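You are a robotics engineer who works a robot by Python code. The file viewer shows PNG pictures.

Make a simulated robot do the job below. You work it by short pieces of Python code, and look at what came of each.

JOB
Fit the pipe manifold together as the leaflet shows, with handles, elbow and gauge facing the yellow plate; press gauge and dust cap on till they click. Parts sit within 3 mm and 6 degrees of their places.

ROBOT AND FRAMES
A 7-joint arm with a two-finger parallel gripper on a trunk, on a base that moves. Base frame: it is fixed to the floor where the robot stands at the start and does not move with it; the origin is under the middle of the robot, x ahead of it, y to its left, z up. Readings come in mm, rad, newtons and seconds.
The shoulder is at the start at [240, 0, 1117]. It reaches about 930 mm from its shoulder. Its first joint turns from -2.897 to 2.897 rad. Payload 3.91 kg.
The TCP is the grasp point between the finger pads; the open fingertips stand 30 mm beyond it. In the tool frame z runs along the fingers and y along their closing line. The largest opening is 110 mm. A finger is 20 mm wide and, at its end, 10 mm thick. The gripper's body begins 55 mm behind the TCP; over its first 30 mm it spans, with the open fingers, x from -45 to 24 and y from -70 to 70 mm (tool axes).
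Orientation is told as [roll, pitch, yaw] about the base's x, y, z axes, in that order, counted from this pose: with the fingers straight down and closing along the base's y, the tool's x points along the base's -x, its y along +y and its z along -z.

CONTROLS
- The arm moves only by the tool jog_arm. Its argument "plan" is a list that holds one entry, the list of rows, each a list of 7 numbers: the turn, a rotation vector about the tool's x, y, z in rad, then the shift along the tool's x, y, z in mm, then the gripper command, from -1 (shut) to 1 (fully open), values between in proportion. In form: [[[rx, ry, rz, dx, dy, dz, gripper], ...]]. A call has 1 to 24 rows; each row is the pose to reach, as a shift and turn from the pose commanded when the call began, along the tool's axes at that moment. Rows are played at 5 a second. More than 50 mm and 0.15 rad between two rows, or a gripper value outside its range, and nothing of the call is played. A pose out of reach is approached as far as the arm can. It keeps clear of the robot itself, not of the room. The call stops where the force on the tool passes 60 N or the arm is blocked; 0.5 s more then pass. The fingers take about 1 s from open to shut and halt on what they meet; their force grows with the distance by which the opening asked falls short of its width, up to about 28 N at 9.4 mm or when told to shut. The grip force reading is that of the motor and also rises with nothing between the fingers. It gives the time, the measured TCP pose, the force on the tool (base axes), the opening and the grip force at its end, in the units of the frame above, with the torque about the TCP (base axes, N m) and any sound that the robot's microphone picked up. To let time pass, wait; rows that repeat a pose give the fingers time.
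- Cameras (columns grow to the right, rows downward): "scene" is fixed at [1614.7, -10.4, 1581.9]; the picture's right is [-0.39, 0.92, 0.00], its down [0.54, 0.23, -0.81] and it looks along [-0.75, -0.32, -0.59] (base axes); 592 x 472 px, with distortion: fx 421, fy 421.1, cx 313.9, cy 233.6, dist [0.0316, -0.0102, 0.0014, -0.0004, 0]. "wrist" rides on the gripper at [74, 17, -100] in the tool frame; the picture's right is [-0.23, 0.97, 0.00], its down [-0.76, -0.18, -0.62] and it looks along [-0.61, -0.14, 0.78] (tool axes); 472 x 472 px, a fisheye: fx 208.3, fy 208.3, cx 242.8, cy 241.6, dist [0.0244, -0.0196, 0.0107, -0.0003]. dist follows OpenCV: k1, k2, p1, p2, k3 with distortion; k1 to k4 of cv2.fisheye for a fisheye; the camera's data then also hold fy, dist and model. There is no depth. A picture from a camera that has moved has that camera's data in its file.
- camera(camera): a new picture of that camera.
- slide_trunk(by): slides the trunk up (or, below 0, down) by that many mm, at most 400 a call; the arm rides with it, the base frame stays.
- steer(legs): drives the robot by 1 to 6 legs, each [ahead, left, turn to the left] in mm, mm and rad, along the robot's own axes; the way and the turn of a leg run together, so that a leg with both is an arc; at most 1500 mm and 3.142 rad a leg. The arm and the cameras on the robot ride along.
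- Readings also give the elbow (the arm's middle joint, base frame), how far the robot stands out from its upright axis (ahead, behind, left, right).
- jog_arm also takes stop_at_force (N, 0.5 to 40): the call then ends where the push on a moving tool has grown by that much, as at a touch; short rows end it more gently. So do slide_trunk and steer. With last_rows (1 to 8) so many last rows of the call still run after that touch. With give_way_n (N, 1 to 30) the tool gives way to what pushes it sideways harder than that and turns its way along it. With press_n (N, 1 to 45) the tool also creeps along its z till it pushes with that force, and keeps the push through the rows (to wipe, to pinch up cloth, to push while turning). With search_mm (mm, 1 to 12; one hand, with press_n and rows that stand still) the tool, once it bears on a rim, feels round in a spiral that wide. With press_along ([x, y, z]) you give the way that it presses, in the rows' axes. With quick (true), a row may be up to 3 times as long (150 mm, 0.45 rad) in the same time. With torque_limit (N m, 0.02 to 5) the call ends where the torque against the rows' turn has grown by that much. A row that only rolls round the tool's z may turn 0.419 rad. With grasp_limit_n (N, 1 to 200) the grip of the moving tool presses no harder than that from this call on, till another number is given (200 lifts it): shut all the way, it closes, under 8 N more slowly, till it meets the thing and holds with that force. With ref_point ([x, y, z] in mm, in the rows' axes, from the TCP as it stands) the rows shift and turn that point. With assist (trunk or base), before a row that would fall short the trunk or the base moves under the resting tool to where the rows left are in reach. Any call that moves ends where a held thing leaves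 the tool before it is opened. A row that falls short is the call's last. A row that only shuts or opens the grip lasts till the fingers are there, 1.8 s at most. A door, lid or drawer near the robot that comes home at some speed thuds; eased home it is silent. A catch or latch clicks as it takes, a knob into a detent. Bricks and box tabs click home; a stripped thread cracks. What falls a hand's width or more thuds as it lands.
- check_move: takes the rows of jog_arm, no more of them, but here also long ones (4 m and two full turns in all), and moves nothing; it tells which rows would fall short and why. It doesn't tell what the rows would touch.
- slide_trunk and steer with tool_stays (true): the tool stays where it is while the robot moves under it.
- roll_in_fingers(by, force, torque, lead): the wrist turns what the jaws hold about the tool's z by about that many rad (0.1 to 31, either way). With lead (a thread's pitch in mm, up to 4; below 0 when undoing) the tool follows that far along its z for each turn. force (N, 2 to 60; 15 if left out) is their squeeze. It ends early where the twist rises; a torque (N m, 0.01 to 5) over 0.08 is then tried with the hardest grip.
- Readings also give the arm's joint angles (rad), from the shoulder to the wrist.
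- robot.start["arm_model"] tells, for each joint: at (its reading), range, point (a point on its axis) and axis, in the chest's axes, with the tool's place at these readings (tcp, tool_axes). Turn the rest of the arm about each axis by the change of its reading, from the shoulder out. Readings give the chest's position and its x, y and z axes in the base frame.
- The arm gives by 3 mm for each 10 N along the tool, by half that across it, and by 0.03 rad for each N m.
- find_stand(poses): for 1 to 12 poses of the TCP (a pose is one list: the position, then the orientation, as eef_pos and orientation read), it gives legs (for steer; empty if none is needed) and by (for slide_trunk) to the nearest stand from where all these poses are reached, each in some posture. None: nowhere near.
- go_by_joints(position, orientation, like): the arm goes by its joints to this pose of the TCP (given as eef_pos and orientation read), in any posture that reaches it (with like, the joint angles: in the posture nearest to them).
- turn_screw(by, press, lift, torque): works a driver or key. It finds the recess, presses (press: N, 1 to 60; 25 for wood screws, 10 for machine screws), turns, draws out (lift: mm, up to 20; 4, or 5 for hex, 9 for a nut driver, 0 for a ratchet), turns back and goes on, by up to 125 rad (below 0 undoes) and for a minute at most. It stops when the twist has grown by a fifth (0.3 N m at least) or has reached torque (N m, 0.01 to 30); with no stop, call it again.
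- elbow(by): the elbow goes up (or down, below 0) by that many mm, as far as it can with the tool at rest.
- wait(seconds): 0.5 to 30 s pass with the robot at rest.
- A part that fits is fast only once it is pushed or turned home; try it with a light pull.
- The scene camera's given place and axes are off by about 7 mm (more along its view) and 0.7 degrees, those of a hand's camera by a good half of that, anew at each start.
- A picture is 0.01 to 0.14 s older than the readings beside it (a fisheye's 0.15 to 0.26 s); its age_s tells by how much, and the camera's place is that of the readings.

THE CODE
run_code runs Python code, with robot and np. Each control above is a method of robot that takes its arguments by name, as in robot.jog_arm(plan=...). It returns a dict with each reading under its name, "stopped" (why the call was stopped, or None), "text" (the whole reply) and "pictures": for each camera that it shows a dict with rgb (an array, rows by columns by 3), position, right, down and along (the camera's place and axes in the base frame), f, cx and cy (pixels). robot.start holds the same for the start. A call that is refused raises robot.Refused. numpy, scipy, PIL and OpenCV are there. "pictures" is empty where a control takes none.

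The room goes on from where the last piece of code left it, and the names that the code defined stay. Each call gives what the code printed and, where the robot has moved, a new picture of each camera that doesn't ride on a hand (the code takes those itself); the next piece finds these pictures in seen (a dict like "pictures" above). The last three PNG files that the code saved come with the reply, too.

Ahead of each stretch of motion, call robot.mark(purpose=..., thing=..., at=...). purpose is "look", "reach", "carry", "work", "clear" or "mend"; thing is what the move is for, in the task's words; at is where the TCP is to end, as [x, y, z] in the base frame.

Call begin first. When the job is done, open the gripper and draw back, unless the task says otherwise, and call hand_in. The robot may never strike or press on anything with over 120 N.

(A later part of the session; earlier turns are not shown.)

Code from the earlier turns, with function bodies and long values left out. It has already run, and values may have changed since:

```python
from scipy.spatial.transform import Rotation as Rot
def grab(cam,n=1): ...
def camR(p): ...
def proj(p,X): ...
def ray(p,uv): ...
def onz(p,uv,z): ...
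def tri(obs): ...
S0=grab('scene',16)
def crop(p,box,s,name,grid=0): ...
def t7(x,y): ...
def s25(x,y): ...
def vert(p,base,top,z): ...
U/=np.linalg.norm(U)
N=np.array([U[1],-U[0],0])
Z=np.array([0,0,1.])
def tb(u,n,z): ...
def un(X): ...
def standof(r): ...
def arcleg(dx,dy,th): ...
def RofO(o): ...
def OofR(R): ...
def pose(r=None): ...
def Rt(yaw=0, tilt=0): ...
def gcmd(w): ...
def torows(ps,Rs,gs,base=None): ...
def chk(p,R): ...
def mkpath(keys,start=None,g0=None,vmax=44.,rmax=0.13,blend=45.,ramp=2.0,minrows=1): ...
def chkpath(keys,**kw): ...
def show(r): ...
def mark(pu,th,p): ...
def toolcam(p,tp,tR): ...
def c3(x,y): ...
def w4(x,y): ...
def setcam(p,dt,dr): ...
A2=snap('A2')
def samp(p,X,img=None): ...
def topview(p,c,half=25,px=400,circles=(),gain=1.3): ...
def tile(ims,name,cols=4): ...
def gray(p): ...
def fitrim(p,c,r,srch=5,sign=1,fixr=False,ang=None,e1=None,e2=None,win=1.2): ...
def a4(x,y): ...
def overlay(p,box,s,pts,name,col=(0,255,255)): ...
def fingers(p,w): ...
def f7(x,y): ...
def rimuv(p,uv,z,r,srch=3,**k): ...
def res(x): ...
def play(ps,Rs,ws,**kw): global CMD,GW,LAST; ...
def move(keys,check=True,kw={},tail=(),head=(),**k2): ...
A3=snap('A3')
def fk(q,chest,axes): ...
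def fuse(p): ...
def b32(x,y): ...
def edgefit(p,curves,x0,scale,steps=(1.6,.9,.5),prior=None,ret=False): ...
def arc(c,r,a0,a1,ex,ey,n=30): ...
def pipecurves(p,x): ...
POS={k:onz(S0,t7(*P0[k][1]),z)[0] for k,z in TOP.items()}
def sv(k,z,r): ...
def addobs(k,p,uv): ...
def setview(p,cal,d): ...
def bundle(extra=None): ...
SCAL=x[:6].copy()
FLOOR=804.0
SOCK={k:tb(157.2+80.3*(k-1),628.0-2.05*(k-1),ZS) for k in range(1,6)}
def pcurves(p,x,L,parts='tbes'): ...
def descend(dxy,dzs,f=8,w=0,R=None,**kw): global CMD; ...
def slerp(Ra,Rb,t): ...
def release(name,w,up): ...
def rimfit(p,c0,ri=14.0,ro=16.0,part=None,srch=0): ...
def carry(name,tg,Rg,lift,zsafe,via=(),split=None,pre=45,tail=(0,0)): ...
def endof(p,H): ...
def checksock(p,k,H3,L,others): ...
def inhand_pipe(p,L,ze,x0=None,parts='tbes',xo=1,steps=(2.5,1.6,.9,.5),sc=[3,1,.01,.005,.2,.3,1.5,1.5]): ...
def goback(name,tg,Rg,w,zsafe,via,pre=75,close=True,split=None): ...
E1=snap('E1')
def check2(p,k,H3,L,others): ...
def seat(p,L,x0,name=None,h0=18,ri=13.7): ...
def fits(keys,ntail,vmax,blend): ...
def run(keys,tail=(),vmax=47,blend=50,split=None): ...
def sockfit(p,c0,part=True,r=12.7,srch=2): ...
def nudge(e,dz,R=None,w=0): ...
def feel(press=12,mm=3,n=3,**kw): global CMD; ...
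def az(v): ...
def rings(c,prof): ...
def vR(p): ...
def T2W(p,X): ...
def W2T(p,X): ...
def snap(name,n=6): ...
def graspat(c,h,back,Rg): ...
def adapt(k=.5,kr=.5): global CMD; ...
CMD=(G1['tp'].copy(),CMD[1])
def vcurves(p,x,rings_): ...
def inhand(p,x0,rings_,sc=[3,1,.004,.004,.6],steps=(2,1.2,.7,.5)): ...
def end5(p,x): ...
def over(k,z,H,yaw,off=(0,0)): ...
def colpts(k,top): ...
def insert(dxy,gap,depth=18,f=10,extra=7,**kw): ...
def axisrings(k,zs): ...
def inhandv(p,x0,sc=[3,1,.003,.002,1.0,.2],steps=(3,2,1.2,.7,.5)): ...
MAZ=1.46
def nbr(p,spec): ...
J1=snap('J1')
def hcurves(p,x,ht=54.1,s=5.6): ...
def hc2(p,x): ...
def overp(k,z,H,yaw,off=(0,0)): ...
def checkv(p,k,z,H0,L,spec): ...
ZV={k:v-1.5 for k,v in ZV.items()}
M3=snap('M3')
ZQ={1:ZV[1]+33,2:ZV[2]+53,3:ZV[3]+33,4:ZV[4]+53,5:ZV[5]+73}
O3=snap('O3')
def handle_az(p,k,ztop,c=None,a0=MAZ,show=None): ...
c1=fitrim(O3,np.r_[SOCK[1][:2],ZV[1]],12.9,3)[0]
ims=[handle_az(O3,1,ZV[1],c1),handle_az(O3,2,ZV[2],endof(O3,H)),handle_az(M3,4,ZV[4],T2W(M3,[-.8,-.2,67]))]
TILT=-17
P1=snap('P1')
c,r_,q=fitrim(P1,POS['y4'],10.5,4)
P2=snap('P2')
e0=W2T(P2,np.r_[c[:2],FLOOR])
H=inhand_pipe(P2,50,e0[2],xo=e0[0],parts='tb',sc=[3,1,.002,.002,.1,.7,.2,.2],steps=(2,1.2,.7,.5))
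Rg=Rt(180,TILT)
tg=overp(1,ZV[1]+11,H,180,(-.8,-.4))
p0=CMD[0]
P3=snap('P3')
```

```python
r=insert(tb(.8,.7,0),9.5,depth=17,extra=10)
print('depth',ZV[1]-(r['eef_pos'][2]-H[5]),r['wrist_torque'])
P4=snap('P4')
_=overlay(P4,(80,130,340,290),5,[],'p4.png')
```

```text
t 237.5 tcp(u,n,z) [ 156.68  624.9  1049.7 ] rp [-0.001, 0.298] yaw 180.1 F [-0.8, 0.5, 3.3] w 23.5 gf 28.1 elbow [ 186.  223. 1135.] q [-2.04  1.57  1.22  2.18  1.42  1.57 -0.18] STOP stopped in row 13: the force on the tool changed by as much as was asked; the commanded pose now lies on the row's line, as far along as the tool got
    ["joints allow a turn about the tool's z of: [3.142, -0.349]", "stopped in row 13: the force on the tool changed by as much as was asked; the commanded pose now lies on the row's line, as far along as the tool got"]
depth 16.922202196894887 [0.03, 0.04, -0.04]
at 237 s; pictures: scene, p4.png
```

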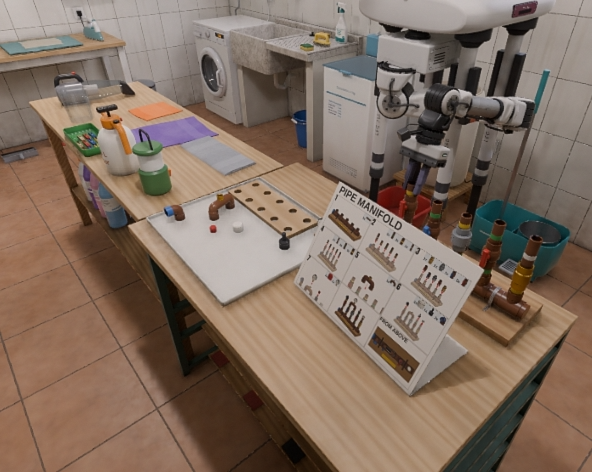

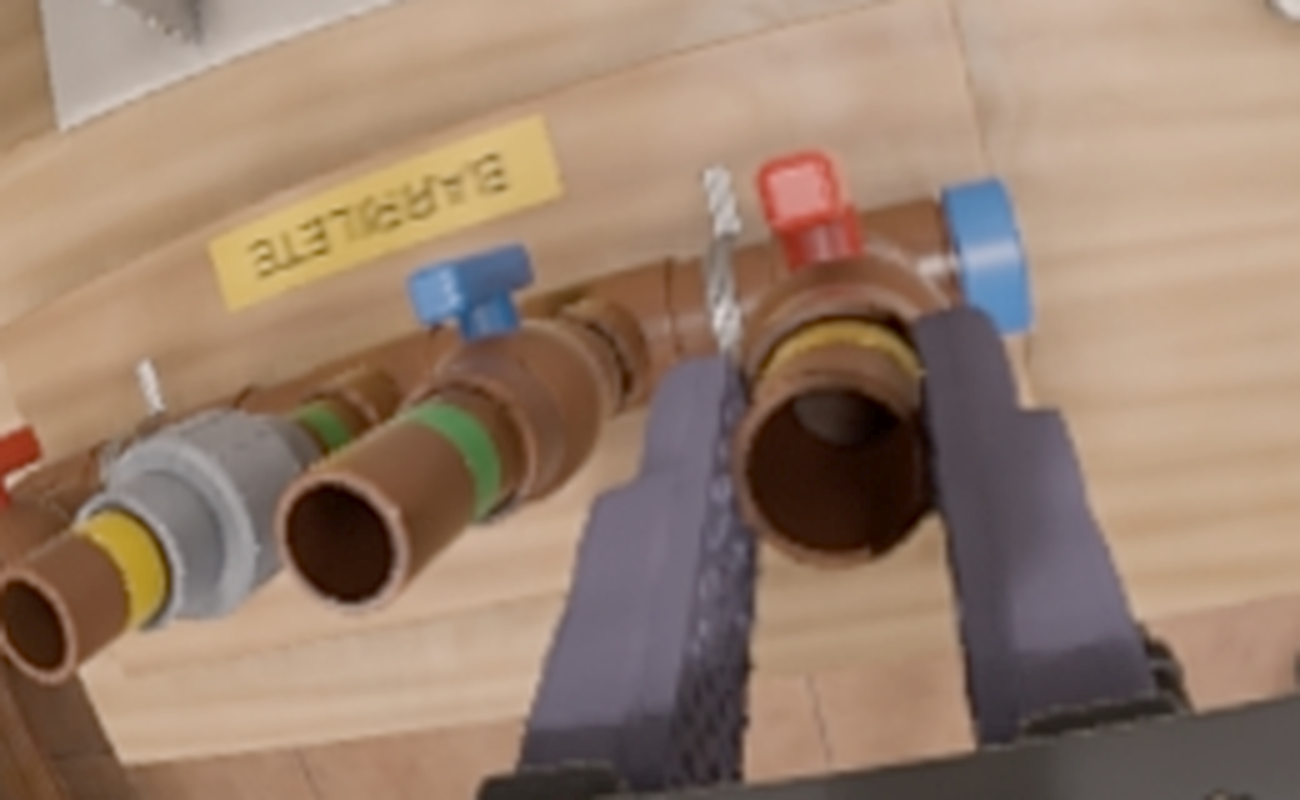

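```python
ims=[]
obs=[]
for p in (E1,J1,A2,A3):
    c,r_,q=fitrim(p,POS['Ub'],6.5,3); print(p['name'],un(c),round(r_,2),round(q,2)); obs.append((p,proj(p,c)[0]))
X,e=tri(obs); print(un(X),e); PORT=X
def ucurves(x,p=None):
    cu_,cn,a,hz,rt=x; a=np.radians(a); d=N*np.cos(a)+U*np.sin(a); t=U*np.cos(a)-N*np.sin(a); c=tb(cu_,cn,FLOOR)
    cs=[arc(c+sg*40*d,16,0,360,U,N,40) for sg in (-1,1)]+[arc(c+sg*40*d+Z*17,16,0,360,U,N,40) for sg in (-1,1)]
    cs+=[arc(c+Z*hz+k*d,rt,0,360,t,Z,30) for k in (-20,20)]+[arc(np.r_[c[:2],PORT[2]],9,0,360,U,N,30)]
    return cs
x=np.array([*un(PORT)[:2],22,40,14.5])
tile([overlay(E1,(30,70,190,200),5,np.concatenate(ucurves(x)),None),overlay(J1,(100,120,220,225),6.3,np.concatenate(ucurves(x)),None),overlay(A2,(80,145,165,230),7.5,np.concatenate(ucurves(x)),None),overlay(S0,(200,185,245,230),14,np.concatenate(ucurves(x)),None)],'u.png',2)
```

```text
E1 [-382.06  908.39  870.58] 7.27 0.13
J1 [-382.23  907.97  870.58] 7.68 0.14
A2 [-382.12  909.14  870.58] 7.32 0.19
A3 [-382.06  910.29  870.58] 6.56 0.23
[-382.69  908.11  871.54] [array([-0.3,  0.2]), array([-0.2,  0.1]), array([-0.1, -0.2]), array([ 0.1, -0.2])]
at 237 s; pictures: u.png
```

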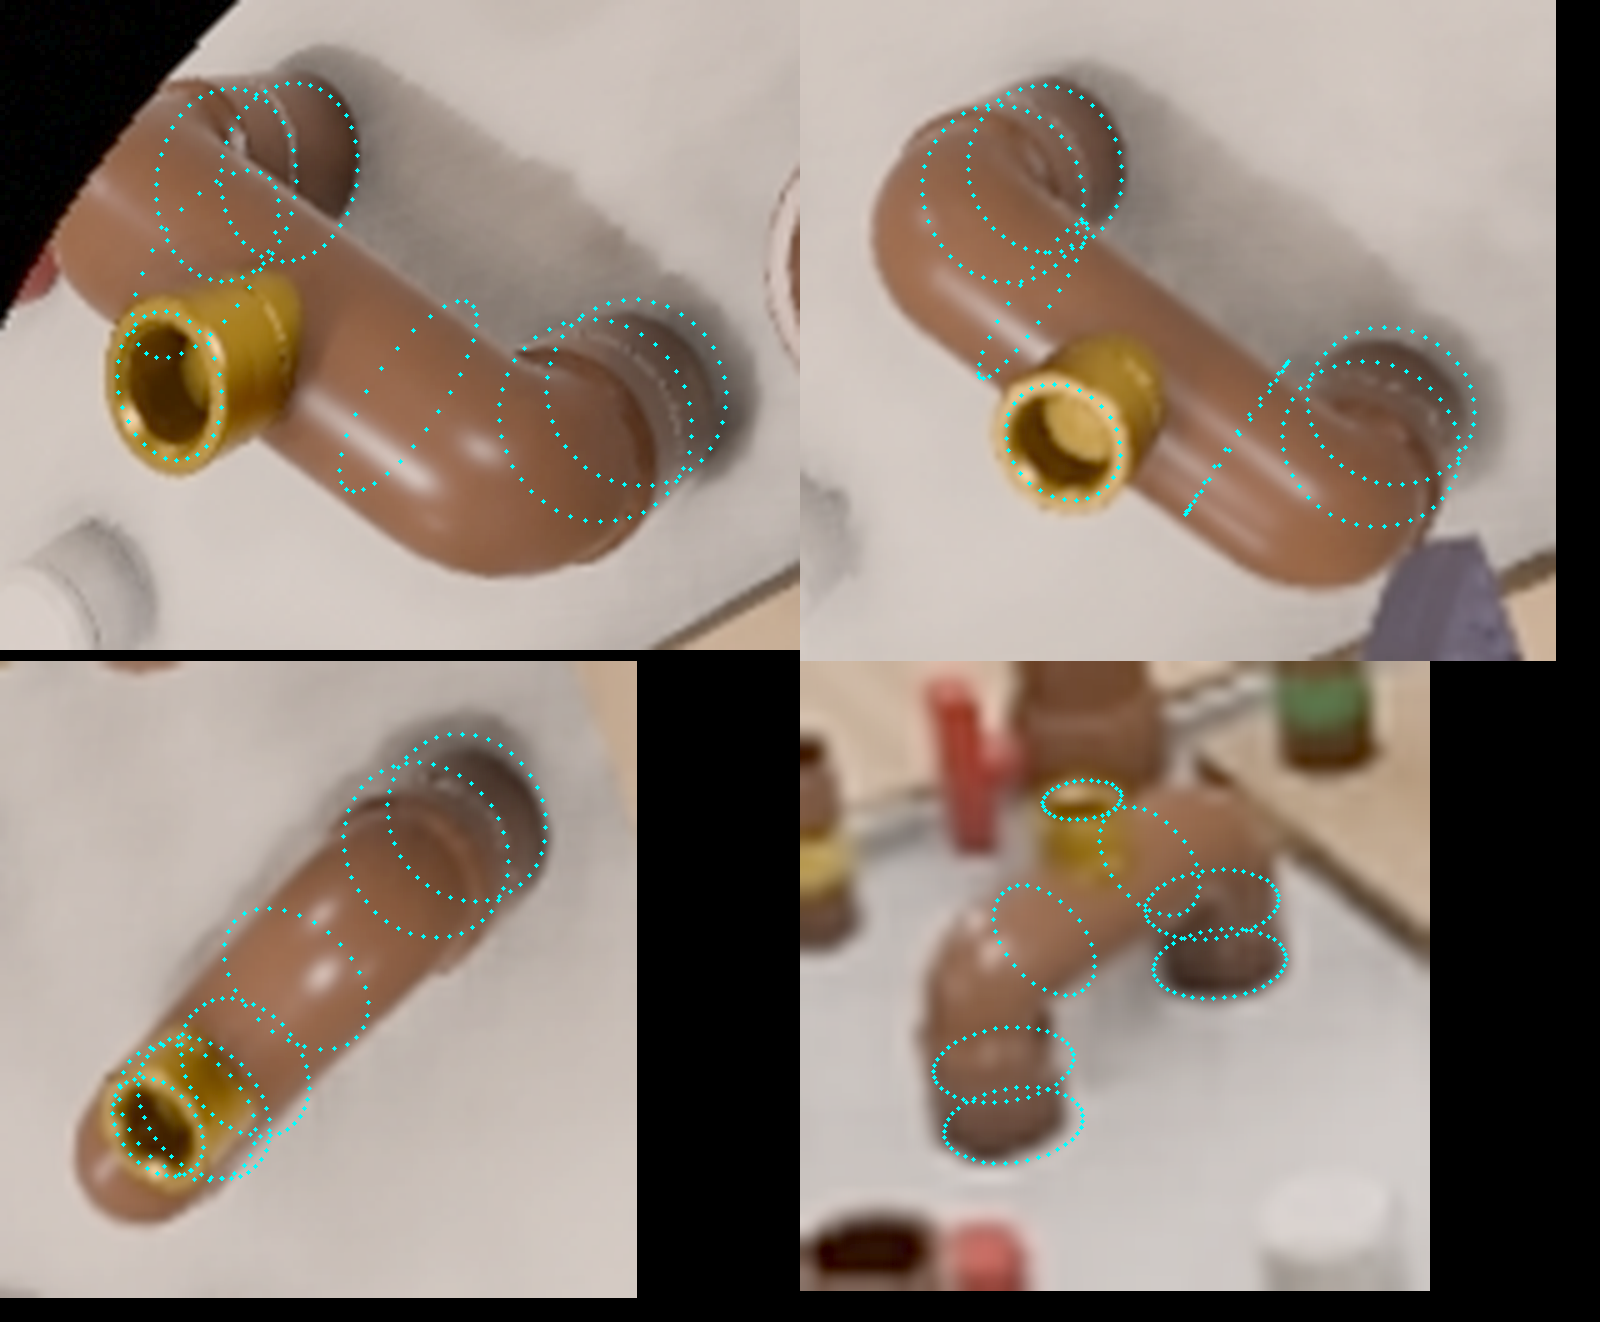

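```python
release('last short pipe with yellow band',44,50); adapt(.5,.3)
Rg=Rt(198.5); tg=np.r_[PORT[:2],866]; p0=CMD[0]
mark('reach','U-bend',tg)
run([(np.r_[p0[:2],1100],CMD[1],46),(tb(30,675,1092),Rt(183,-11)),(tb(-150,765,1020),Rt(190,-4)),(tg+Z*62,Rg,50)],tail=[50,50],split=2,blend=35)
TILT=0
Q1=snap('Q1'); adapt(.3,.3)
def usil(p,c,a,hz=43,rt=14.5,ks=(-26,26)):
    d=N*np.cos(a)+U*np.sin(a); t=U*np.cos(a)-N*np.sin(a); o=c+Z*hz
    v=p['position']-o; v=v-d*(v@d); L=np.linalg.norm(v); v/=L; w=np.cross(d,v); out=[]
    for sg in (-1,1):
        out.append(np.array([o+rt*(v*rt/L+sg*w*np.sqrt(1-(rt/L)**2))+d*k for k in np.linspace(*ks,24)]))
    return out,d
def ufit(p,c0,a0):
    def cv(x):
        c=c0+U*x[0]+N*x[1]; a=np.radians(x[2]); s,d=usil(p,c,a,rt=x[3])
        ex=p['tR'][:,0];ey=p['tR'][:,1]
        return s+[arc(c+Z*67.5,11,0,350,U,N,40),arc(c+d*40,16,-70,70,ex,ey,30)]
    x,q=edgefit(p,cv,np.array([0,0,a0,14.5]),[3,3,5,.5],steps=(2,1.2,.7,.5)); print(x,q); return c0+U*x[0]+N*x[1],x[2],np.concatenate(cv(x))
c,a,pts=ufit(Q1,np.r_[PORT[:2],FLOOR],18.5)
tile([overlay(Q1,(170,110,320,270),7,pts,None)],'q1.png')
```

```text
err [ 0.24  0.96 -1.7 ] [ 0.27 -1.59  1.6 ]
t 238.2 tcp(u,n,z) [ 157.26  624.72 1048.  ] rp [-0.001, 0.298] yaw 180.1 F [0.6, 0.0, 0.7] w 44.4 gf 0.0 elbow [ 186.  223. 1135.] q [-2.04  1.57  1.22  2.18  1.42  1.57 -0.18]  
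    ['mean force: [0.03, 0.5, 1.35]', "joints allow a turn about the tool's z of: [3.142, -0.349]"]
  err [-2.18 -0.82  0.3 ] [-0.44 -2.97 -4.58]
t 242.1 tcp(u,n,z) [-384.87  907.3   928.3 ] rp [0.0, 0.003] yaw 198.2 F [-0.2, 0.6, 0.5] w 49.7 gf 0.1 elbow [ -91.  704. 1180.] q [-0.28  1.73  1.75  1.36  1.37  1.43 -1.38]  
    ['mean force: [0.07, 0.04, 0.14]', "joints allow a turn about the tool's z of: [4.363, -1.92]"]
[ 0.51 -0.49 18.43 13.74] 0.2240827477574532
at 242 s; pictures: scene, q1.png
```

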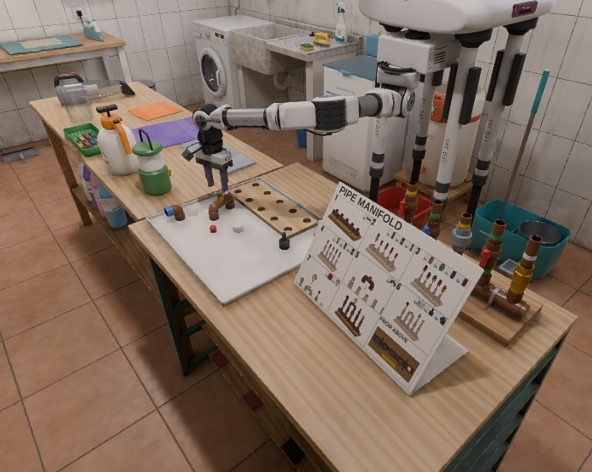

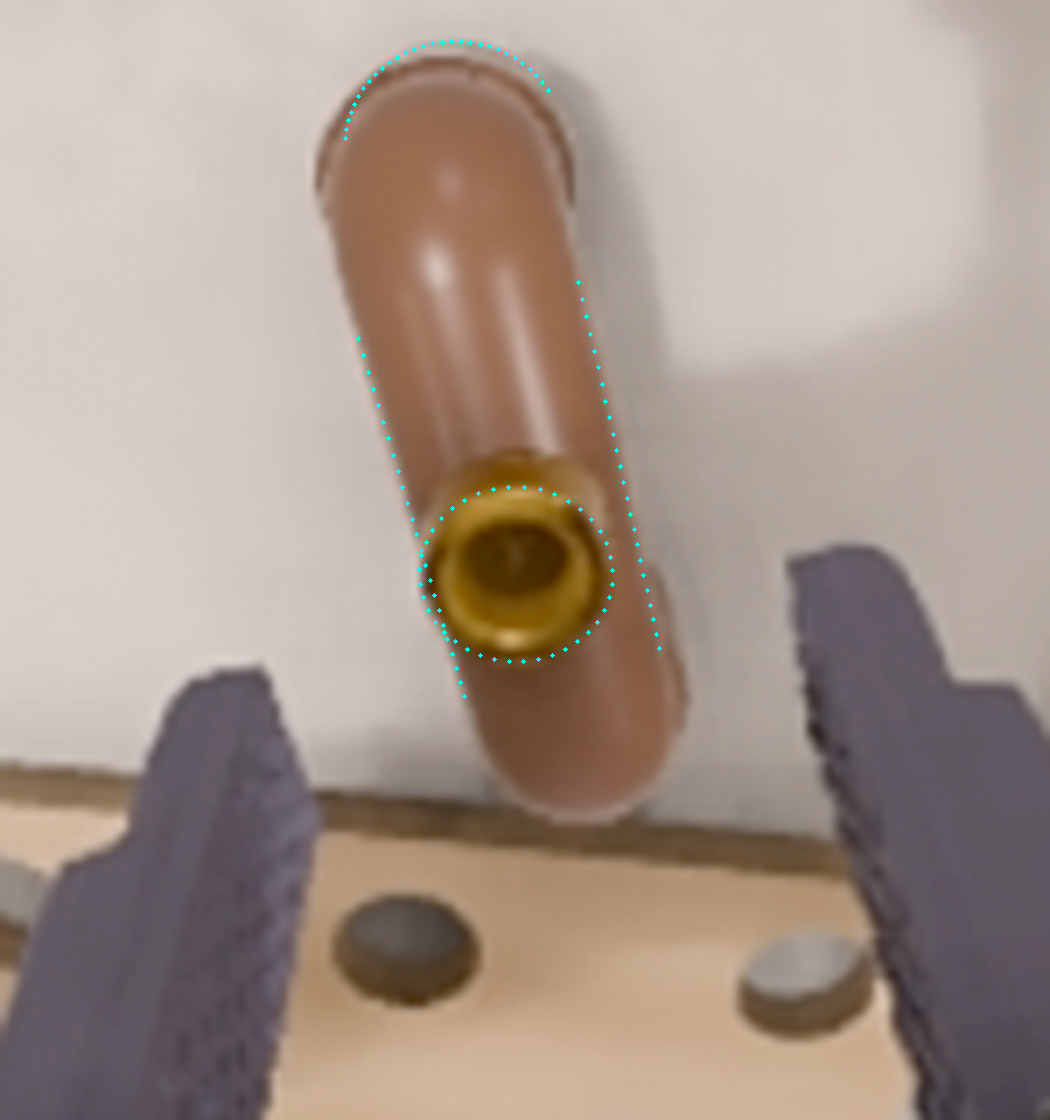

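```python
tg=np.r_[c[:2],866]+.4*(CMD[0]-Q1['tp'])
move([(tg,Rg,50)],vmax=24,tail=[50,0])
Q2=snap('Q2'); adapt(.3,.3)
c2,a2,pts=ufit(Q2,c,a); print(W2T(Q2,c2),a2-az(Q2['tR'][:,0]))
tile([overlay(Q2,(170,110,320,290),6.5,pts,None)],'q2.png')
```

```text
err [-2.35 -1.4   1.71] [-0.57 -3.96  3.42]
t 244.4 tcp(u,n,z) [-383.93  906.26  867.7 ] rp [0.0, 0.004] yaw 198.7 F [-0.1, -0.1, -0.2] w 28.0 gf 28.1 elbow [ -93.  705. 1146.] q [-0.27  1.66  1.82  1.36  1.44  1.35 -1.4 ]  
    ['mean force: [-0.07, -0.14, -0.05]', "joints allow a turn about the tool's z of: [4.363, -1.571]"]
[-1.37 -0.46 20.14 14.11] 0.39065868623553
[ 1.   -0.06 64.02] 1.465574903726349
at 244 s; pictures: scene, q2.png
```

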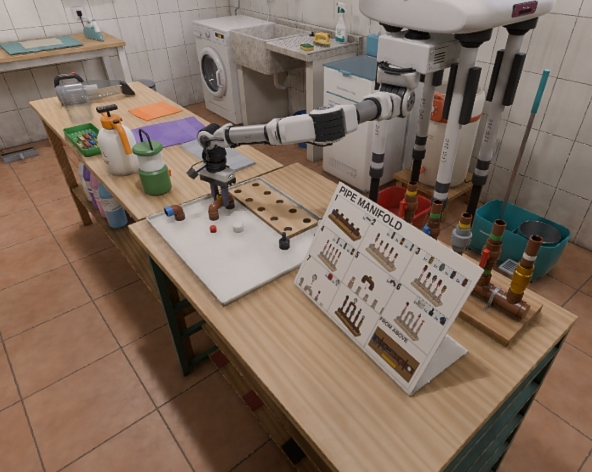

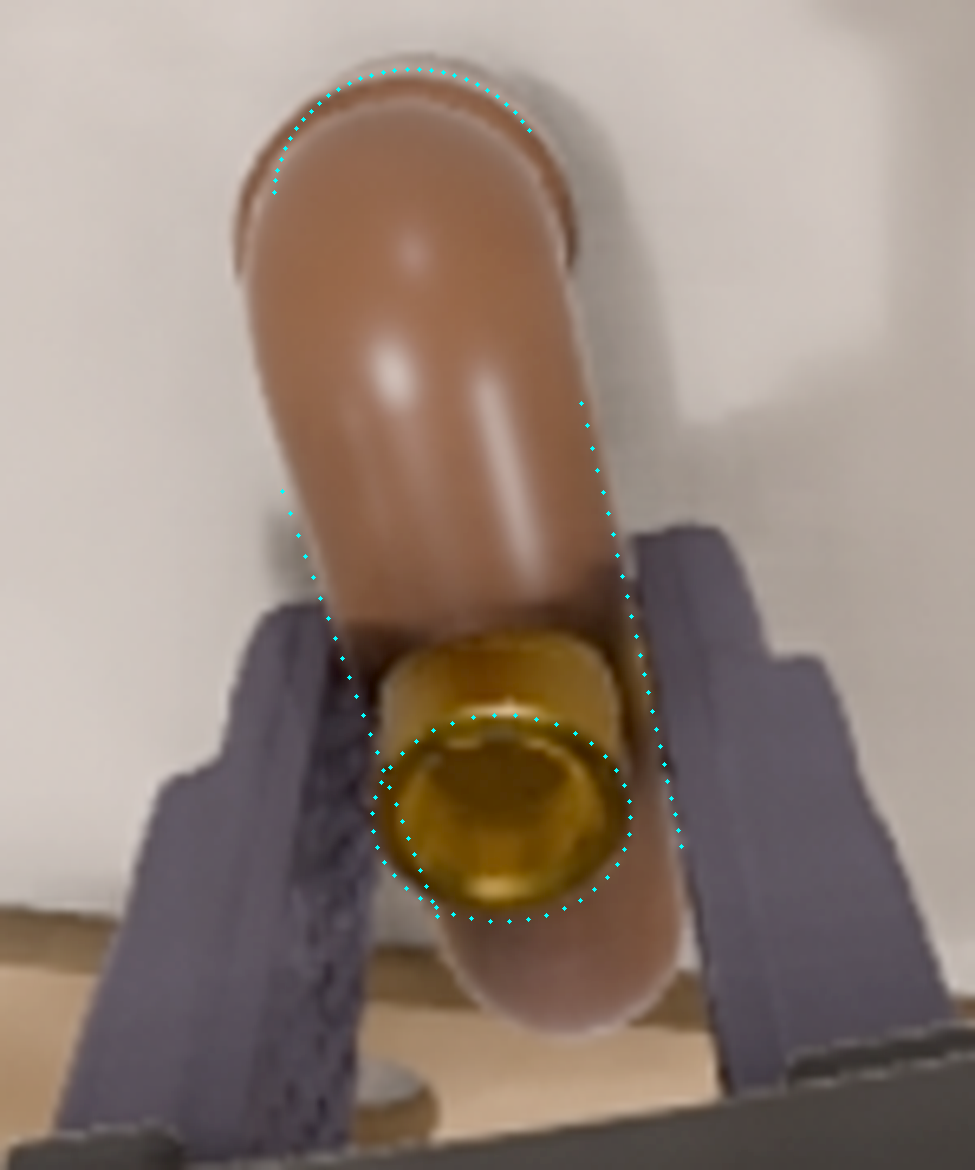

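```python
def ucv(p,x):
    xo,yo,ze,a,hs,rt,rp=x; c=T2W(p,[xo,yo,ze]); aa=np.radians(az(p['tR'][:,0])+a); s,d=usil(p,c,aa,rt=rt,ks=(12,26)); s2,_=usil(p,c,aa,rt=rt,ks=(-26,-17))
    ex=p['tR'][:,0];ey=p['tR'][:,1]
    return s+s2+[arc(c+Z*67.5,rp,100,260,ex,ey,30),arc(c+d*40+Z*hs,16,-110,-40,ex,ey,20),arc(c+d*40+Z*hs,16,60,130,ex,ey,20),arc(c+d*40+Z*hs,16,-30,50,ex,ey,15)]
x,q=edgefit(Q2,lambda x:ucv(Q2,x),np.array([1.8,0,63.8,0,28,14,10.6]),[2,.5,.5,2,5,.5,.5],steps=(1.5,1,.7,.5,.5)); print(x,q); HU=x
tile([overlay(Q2,(170,110,320,290),6.5,np.concatenate(ucv(Q2,x)),None)],'q2b.png')
```

```text
[ 2.99 -0.06 63.66 -0.95 33.07 13.71 11.27] 0.2058637657214868
at 244 s; pictures: q2b.png
```

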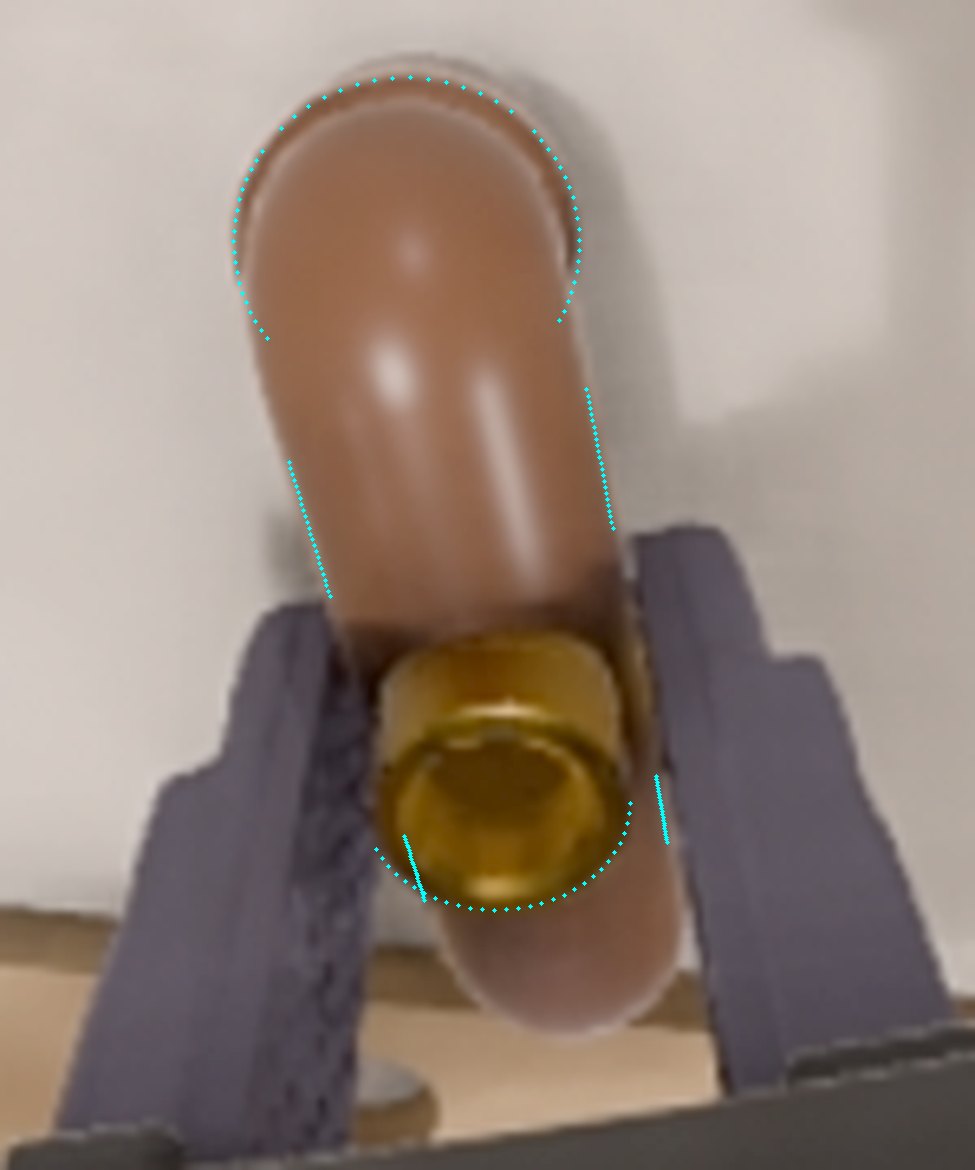

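```python
H=np.array([1.9,0,0,0,63.7]); yw=270+MAZ; Rg=Rt(yw)
ZQ={k:v+.7 for k,v in ZQ.items()}
mid=(SOCK[2]+SOCK[3])/2+tb(0,.5,0)
tg=np.r_[mid[:2],ZQ[2]+15]-Rg@np.array([H[0],H[1],H[4]])-U*.3
mark('carry','U-bend',tg-Z*32); p0=CMD[0]
run([(p0+Z*110,CMD[1]),(tb(-140,760,1080),Rt(225)),(tb(70,650,1130),Rt(258)),(np.r_[(tg-U*5)[:2],1130],Rg),(tg,Rg)],tail=[0,0],split=3)
Q3=snap('Q3')
o,pts=nbr(Q3,[(4,ZQ[4],10.2)])
ex=Q3['tR'][:,0]
for k,sg in ((3,1),(2,-1)): print('leg',k,un(T2W(Q3,[H[0]+sg*40,0,H[4]])-np.r_[SOCK[k][:2],ZQ[k]]))
pr=[arc(np.r_[SOCK[3][:2],ZV[3]-22],23,0,360,U,N,50),arc(np.r_[SOCK[3][:2],ZQ[3]],12.4,0,360,U,N,30),arc(np.r_[SOCK[1][:2],ZQ[1]],12.4,0,360,U,N,30),arc(np.r_[SOCK[2][:2],ZV[2]-11]+N*32+U*.8,5.6,0,360,U,N,20),arc(np.r_[SOCK[4][:2],ZV[4]-11]+N*32+U*.8,5.6,0,360,U,N,20)]
tile([overlay(Q3,(120,0,340,300),4.5,np.concatenate([pts]+pr+ucv(Q3,HU)),None),overlay(Q3,(120,0,340,300),4.5,[],None)],'q3.png')
```

```text
err [1.94 2.85 1.7 ] [ 2.96  8.56 -1.79]
t 249.1 tcp(u,n,z) [ 277.4   628.32 1104.2 ] rp [-0.009, -0.001] yaw 271.4 F [-1.3, -0.3, 0.3] w 28.0 gf 27.7 elbow [ 186.  290. 1229.] q [-1.86  1.85  1.35  1.63  1.28  1.77 -1.44]  
    ['mean force: [0.57, 0.21, -1.02]', "joints allow a turn about the tool's z of: [4.363, -1.222]"]
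col 4 [-0.66  3.38] 10.21 0.05
leg 3 [ 1.02  3.54 16.27]
leg 2 [ 1.34  3.4  16.33]
at 249 s; pictures: scene, q3.png
```

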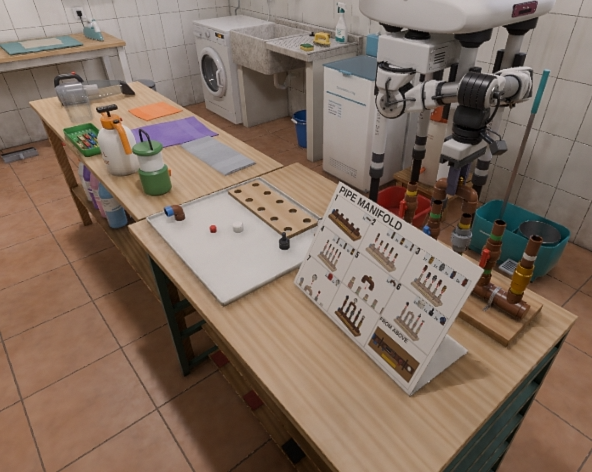

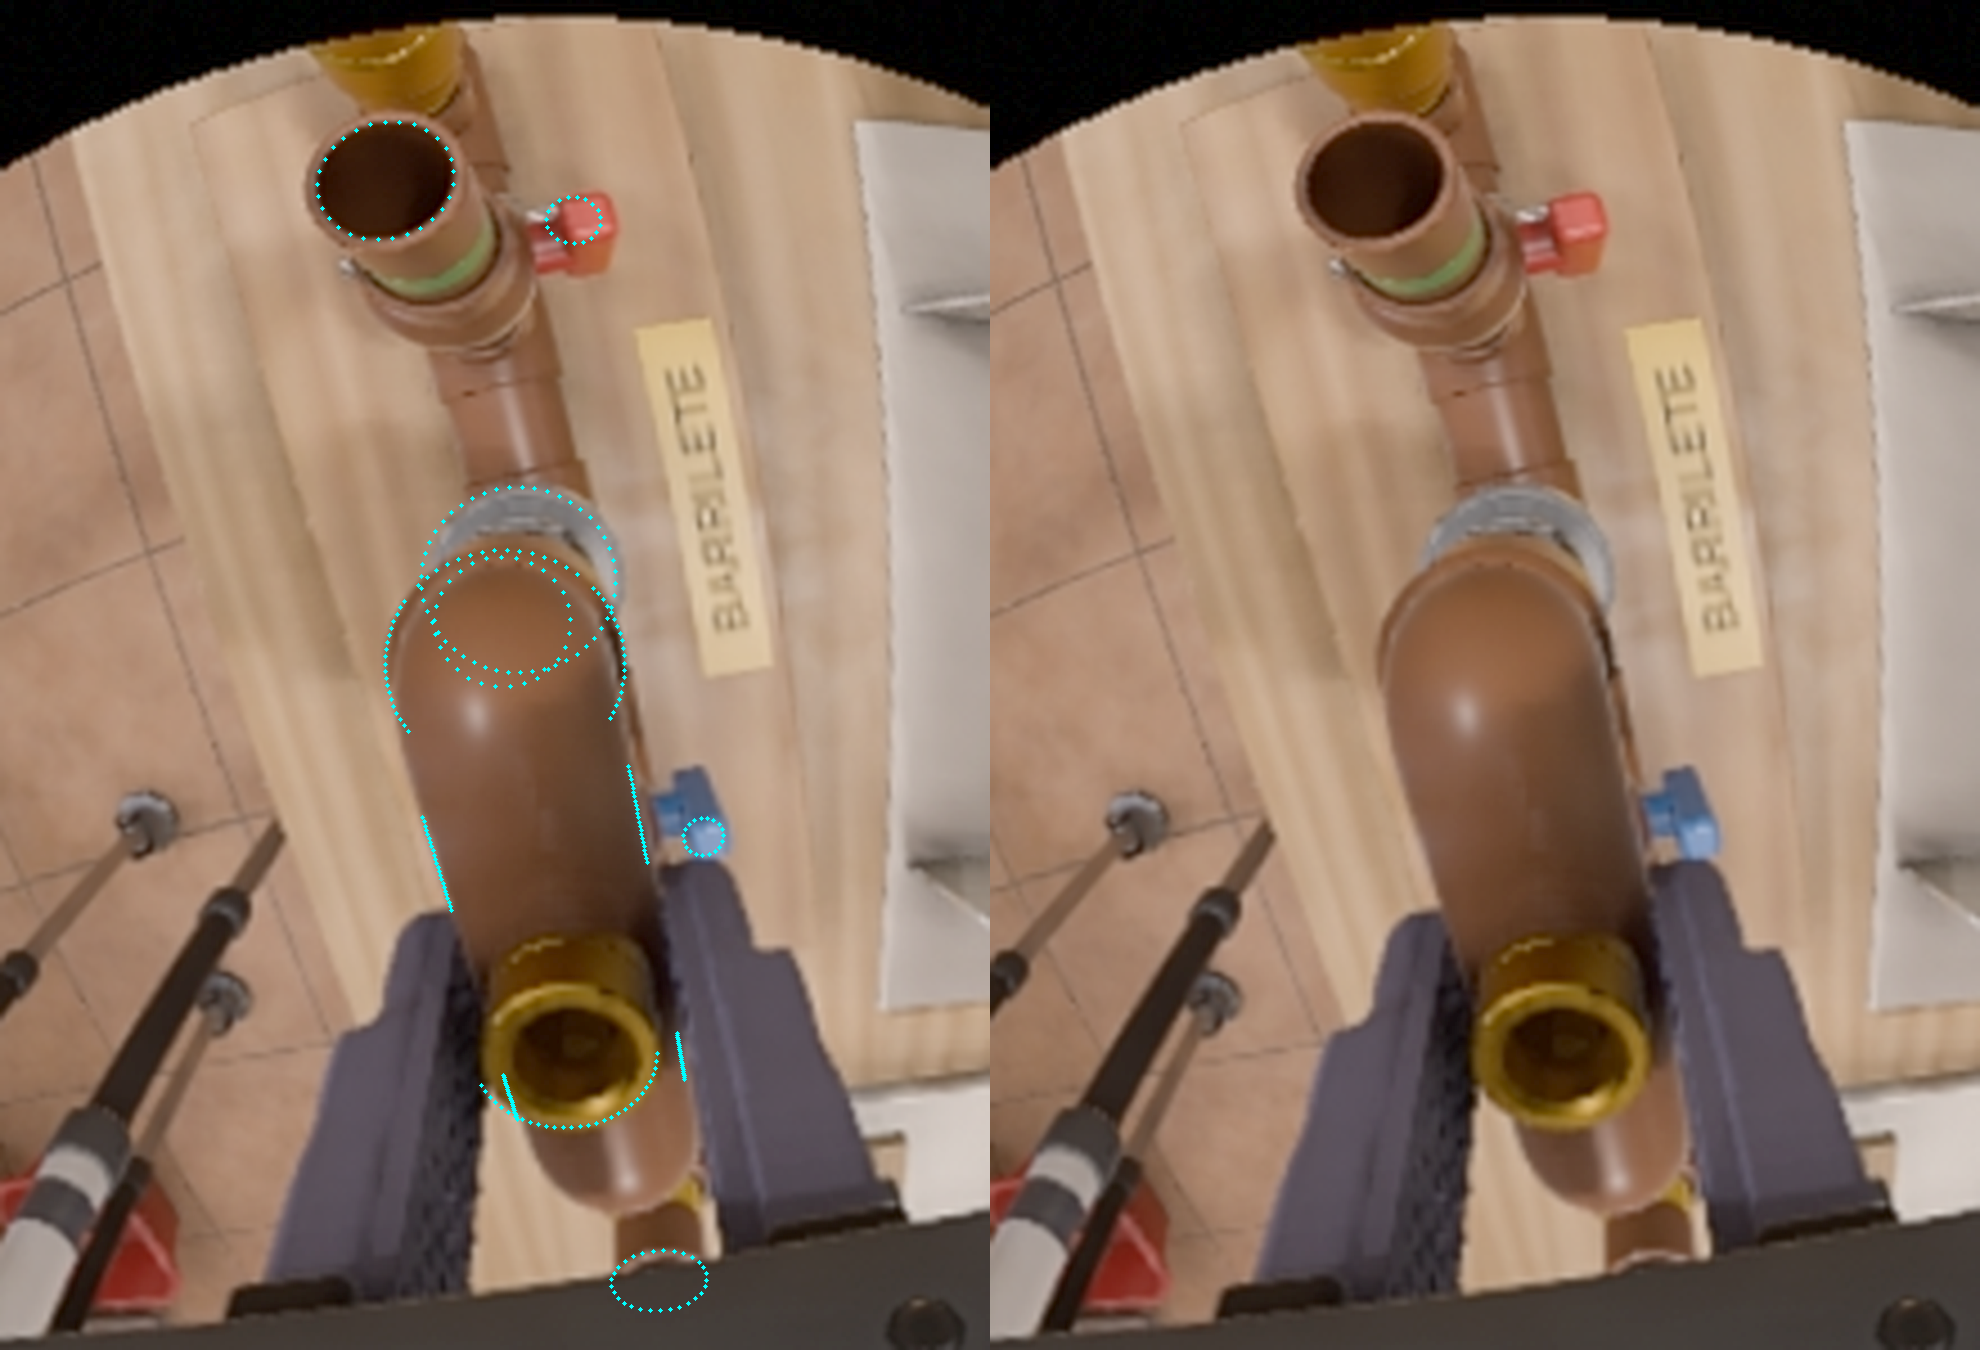

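```python
Rn=Rot.from_euler('z',np.radians(-.3)).as_matrix()@CMD[1]
r=insert(tb(-1.0,-1.3,0),16.3,depth=17,extra=9,R=Rn)
print('depth',ZQ[2]-(r['eef_pos'][2]-H[4]),r['wrist_torque'])
Q4=snap('Q4')
S4=grab('scene',8); S4['pos0']=S4['position'].copy(); S4['R0']=camR(S4); setcam(S4,SCAL[:3],SCAL[3:])
tile([overlay(Q4,(150,20,330,300),4,np.concatenate(ucv(Q4,HU)),None),overlay(S4,(395,160,515,280),9,[],None)],'q4.png')
```

```text
t 252.6 tcp(u,n,z) [ 276.    626.45 1069.4 ] rp [-0.001, 0.003] yaw 271.4 F [-0.2, 0.4, 1.9] w 28.0 gf 28.0 elbow [ 192.  278. 1215.] q [-1.88  1.8   1.4   1.69  1.32  1.71 -1.45] STOP stopped in row 15: the force on the tool changed by as much as was asked; the commanded pose now lies on the row's line, as far along as the tool got
    ["joints allow a turn about the tool's z of: [4.363, -1.571]", "stopped in row 15: the force on the tool changed by as much as was asked; the commanded pose now lies on the row's line, as far along as the tool got"]
depth 18.100000000000023 [0.01, -0.03, -0.01]
at 253 s; pictures: scene
```

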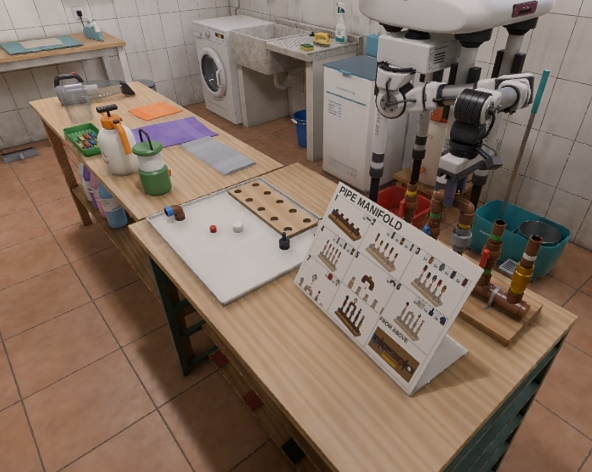

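View /workdir/runs/start0/q4.png

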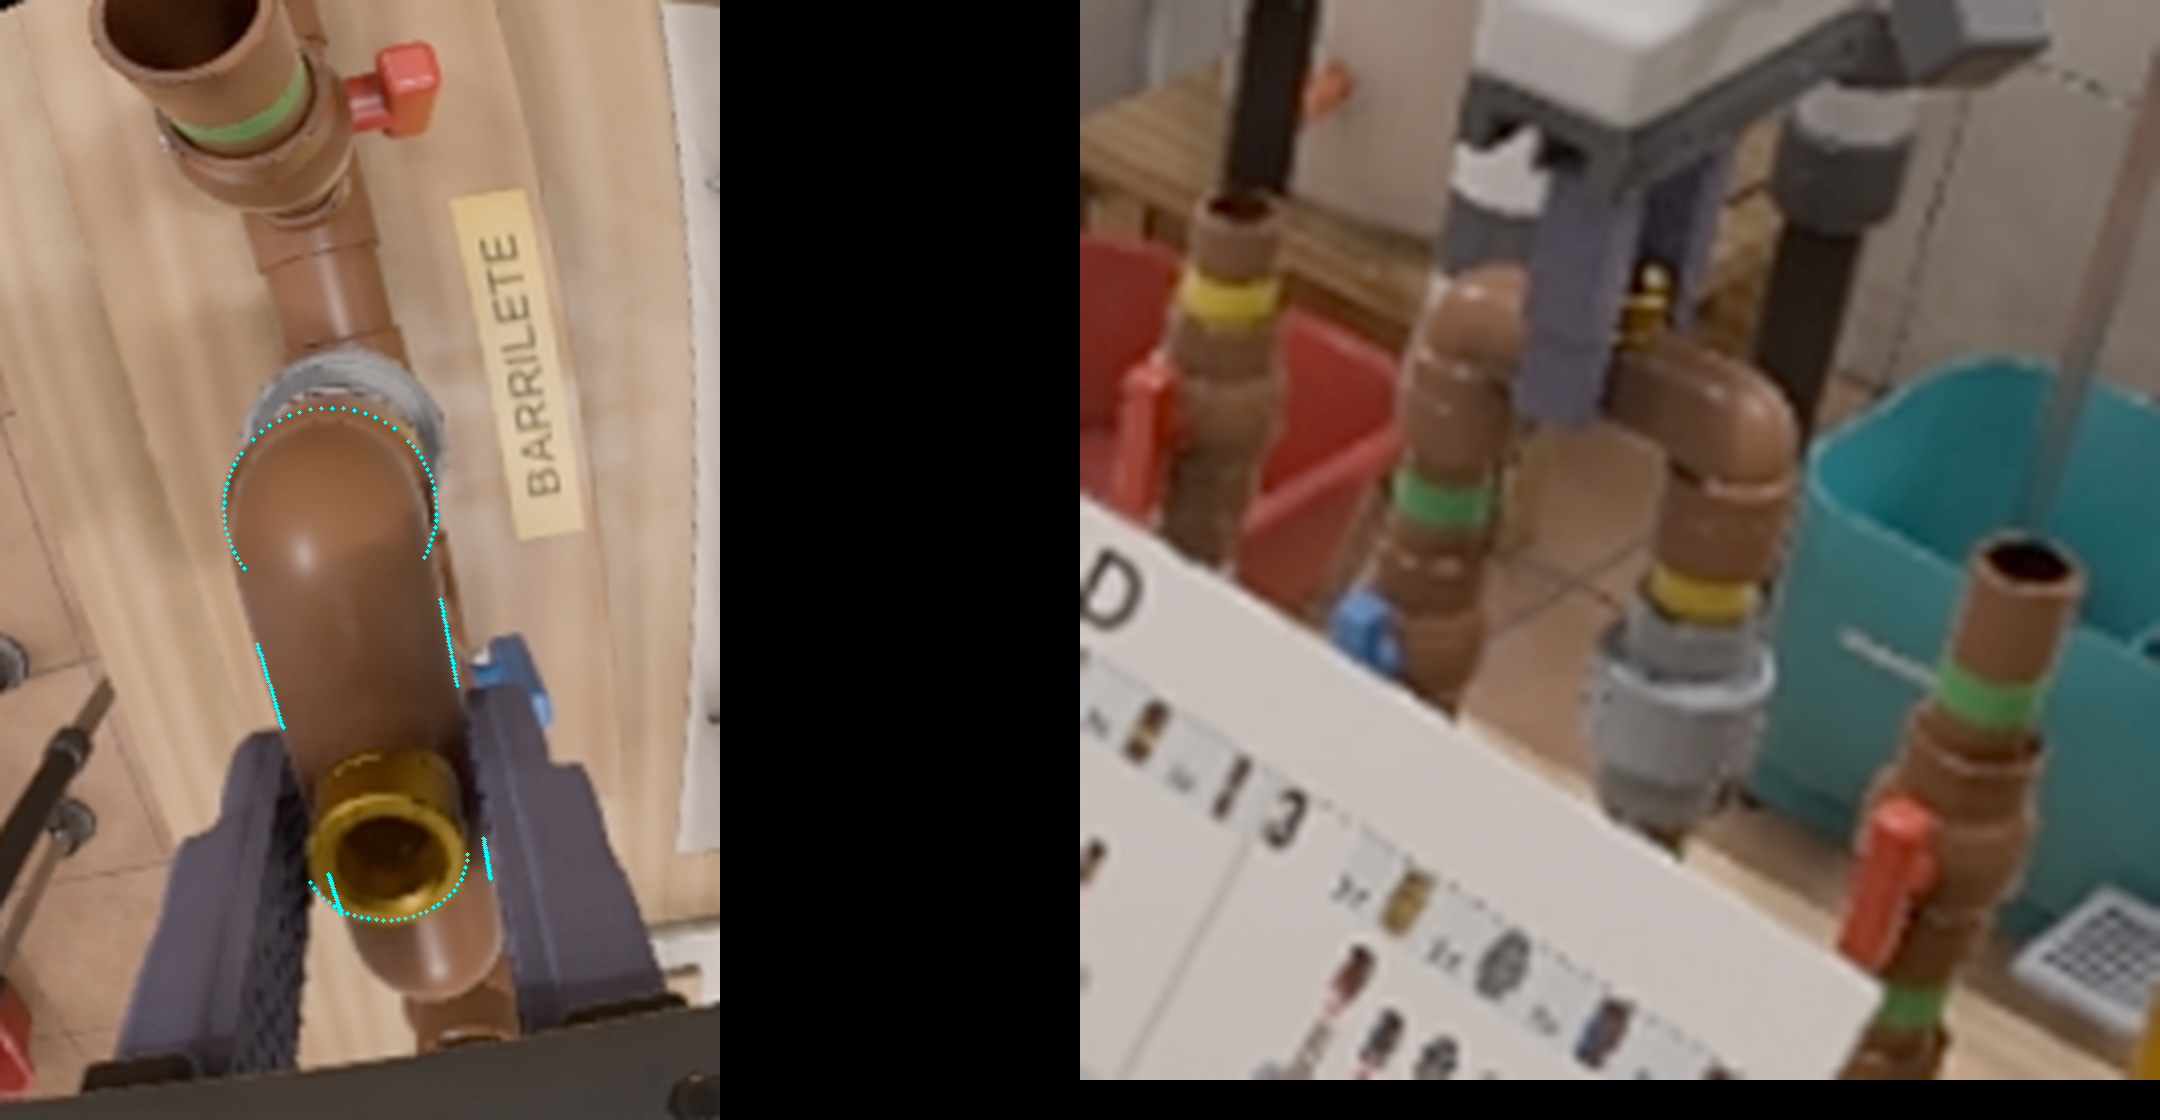

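```python
release('U-bend',48,55); adapt(.5,.3)
Rg=Rt(180,-12); tg=graspat(POS['cap'],14,23,Rg); p0=CMD[0]
mark('reach','white end cap',tg)
run([(np.r_[p0[:2],1128],CMD[1],50),(tb(90,648,1115),Rt(250,-2)),(tb(-130,760,1020),Rt(212,-7)),(tg+Z*50,Rg,52)],tail=[52,52],split=2,blend=35)
TILT=-12
R1=snap('R1'); adapt(.3,.3)
def capcv(p,c,h=20.5,r=16):
    ex=vR(p)[:,0];ey=vR(p)[:,1]
    return [arc(np.r_[c[:2],c[2]+h],r,100,260,ex,ey,40),arc(c,r,-70,70,ex,ey,40)]
c0=np.r_[POS['cap'][:2],FLOOR]
x,q=edgefit(R1,lambda x:capcv(R1,c0+U*x[0]+N*x[1],r=x[2]),np.array([0,0,16]),[3,3,.5],steps=(2,1.2,.7,.5)); print(x,q); c=c0+U*x[0]+N*x[1]
a=overlay(R1,(190,150,300,250),8,np.concatenate(capcv(R1,c,r=x[2])),None); b=overlay(R1,(190,150,300,250),8,[],None); b=np.clip((b.astype(float)-150)*3,0,255).astype(np.uint8)
tile([a,b],'r1.png')
```

```text
err [ 0.97  2.46 -1.5 ] [ 3.14 -0.39  4.45]
t 253.3 tcp(u,n,z) [ 275.42  626.63 1067.9 ] rp [-0.001, 0.003] yaw 271.4 F [0.3, -0.3, -0.4] w 47.8 gf 0.1 elbow [ 192.  278. 1215.] q [-1.88  1.8   1.4   1.69  1.32  1.71 -1.45]  
    ['mean force: [0.19, 0.12, 1.1]', "joints allow a turn about the tool's z of: [4.363, -1.571]"]
  err [-2.21 -0.91 -3.2 ] [1.1  2.18 2.3 ]
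t 257.6 tcp(u,n,z) [-264.48  917.38  887.3 ] rp [0.0, 0.207] yaw 180.1 F [-0.4, -0.4, 0.0] w 51.1 gf 0.0 elbow [  22.  666. 1150.] q [-0.61  1.66  1.75  1.66  1.68  1.28 -1.08]  
    ['mean force: [-0.13, -0.27, -0.02]', "joints allow a turn about the tool's z of: [4.014, -1.92]"]
[ 1.29 -0.95 16.74] 0.11240965209632167
at 258 s; pictures: scene, r1.png
```

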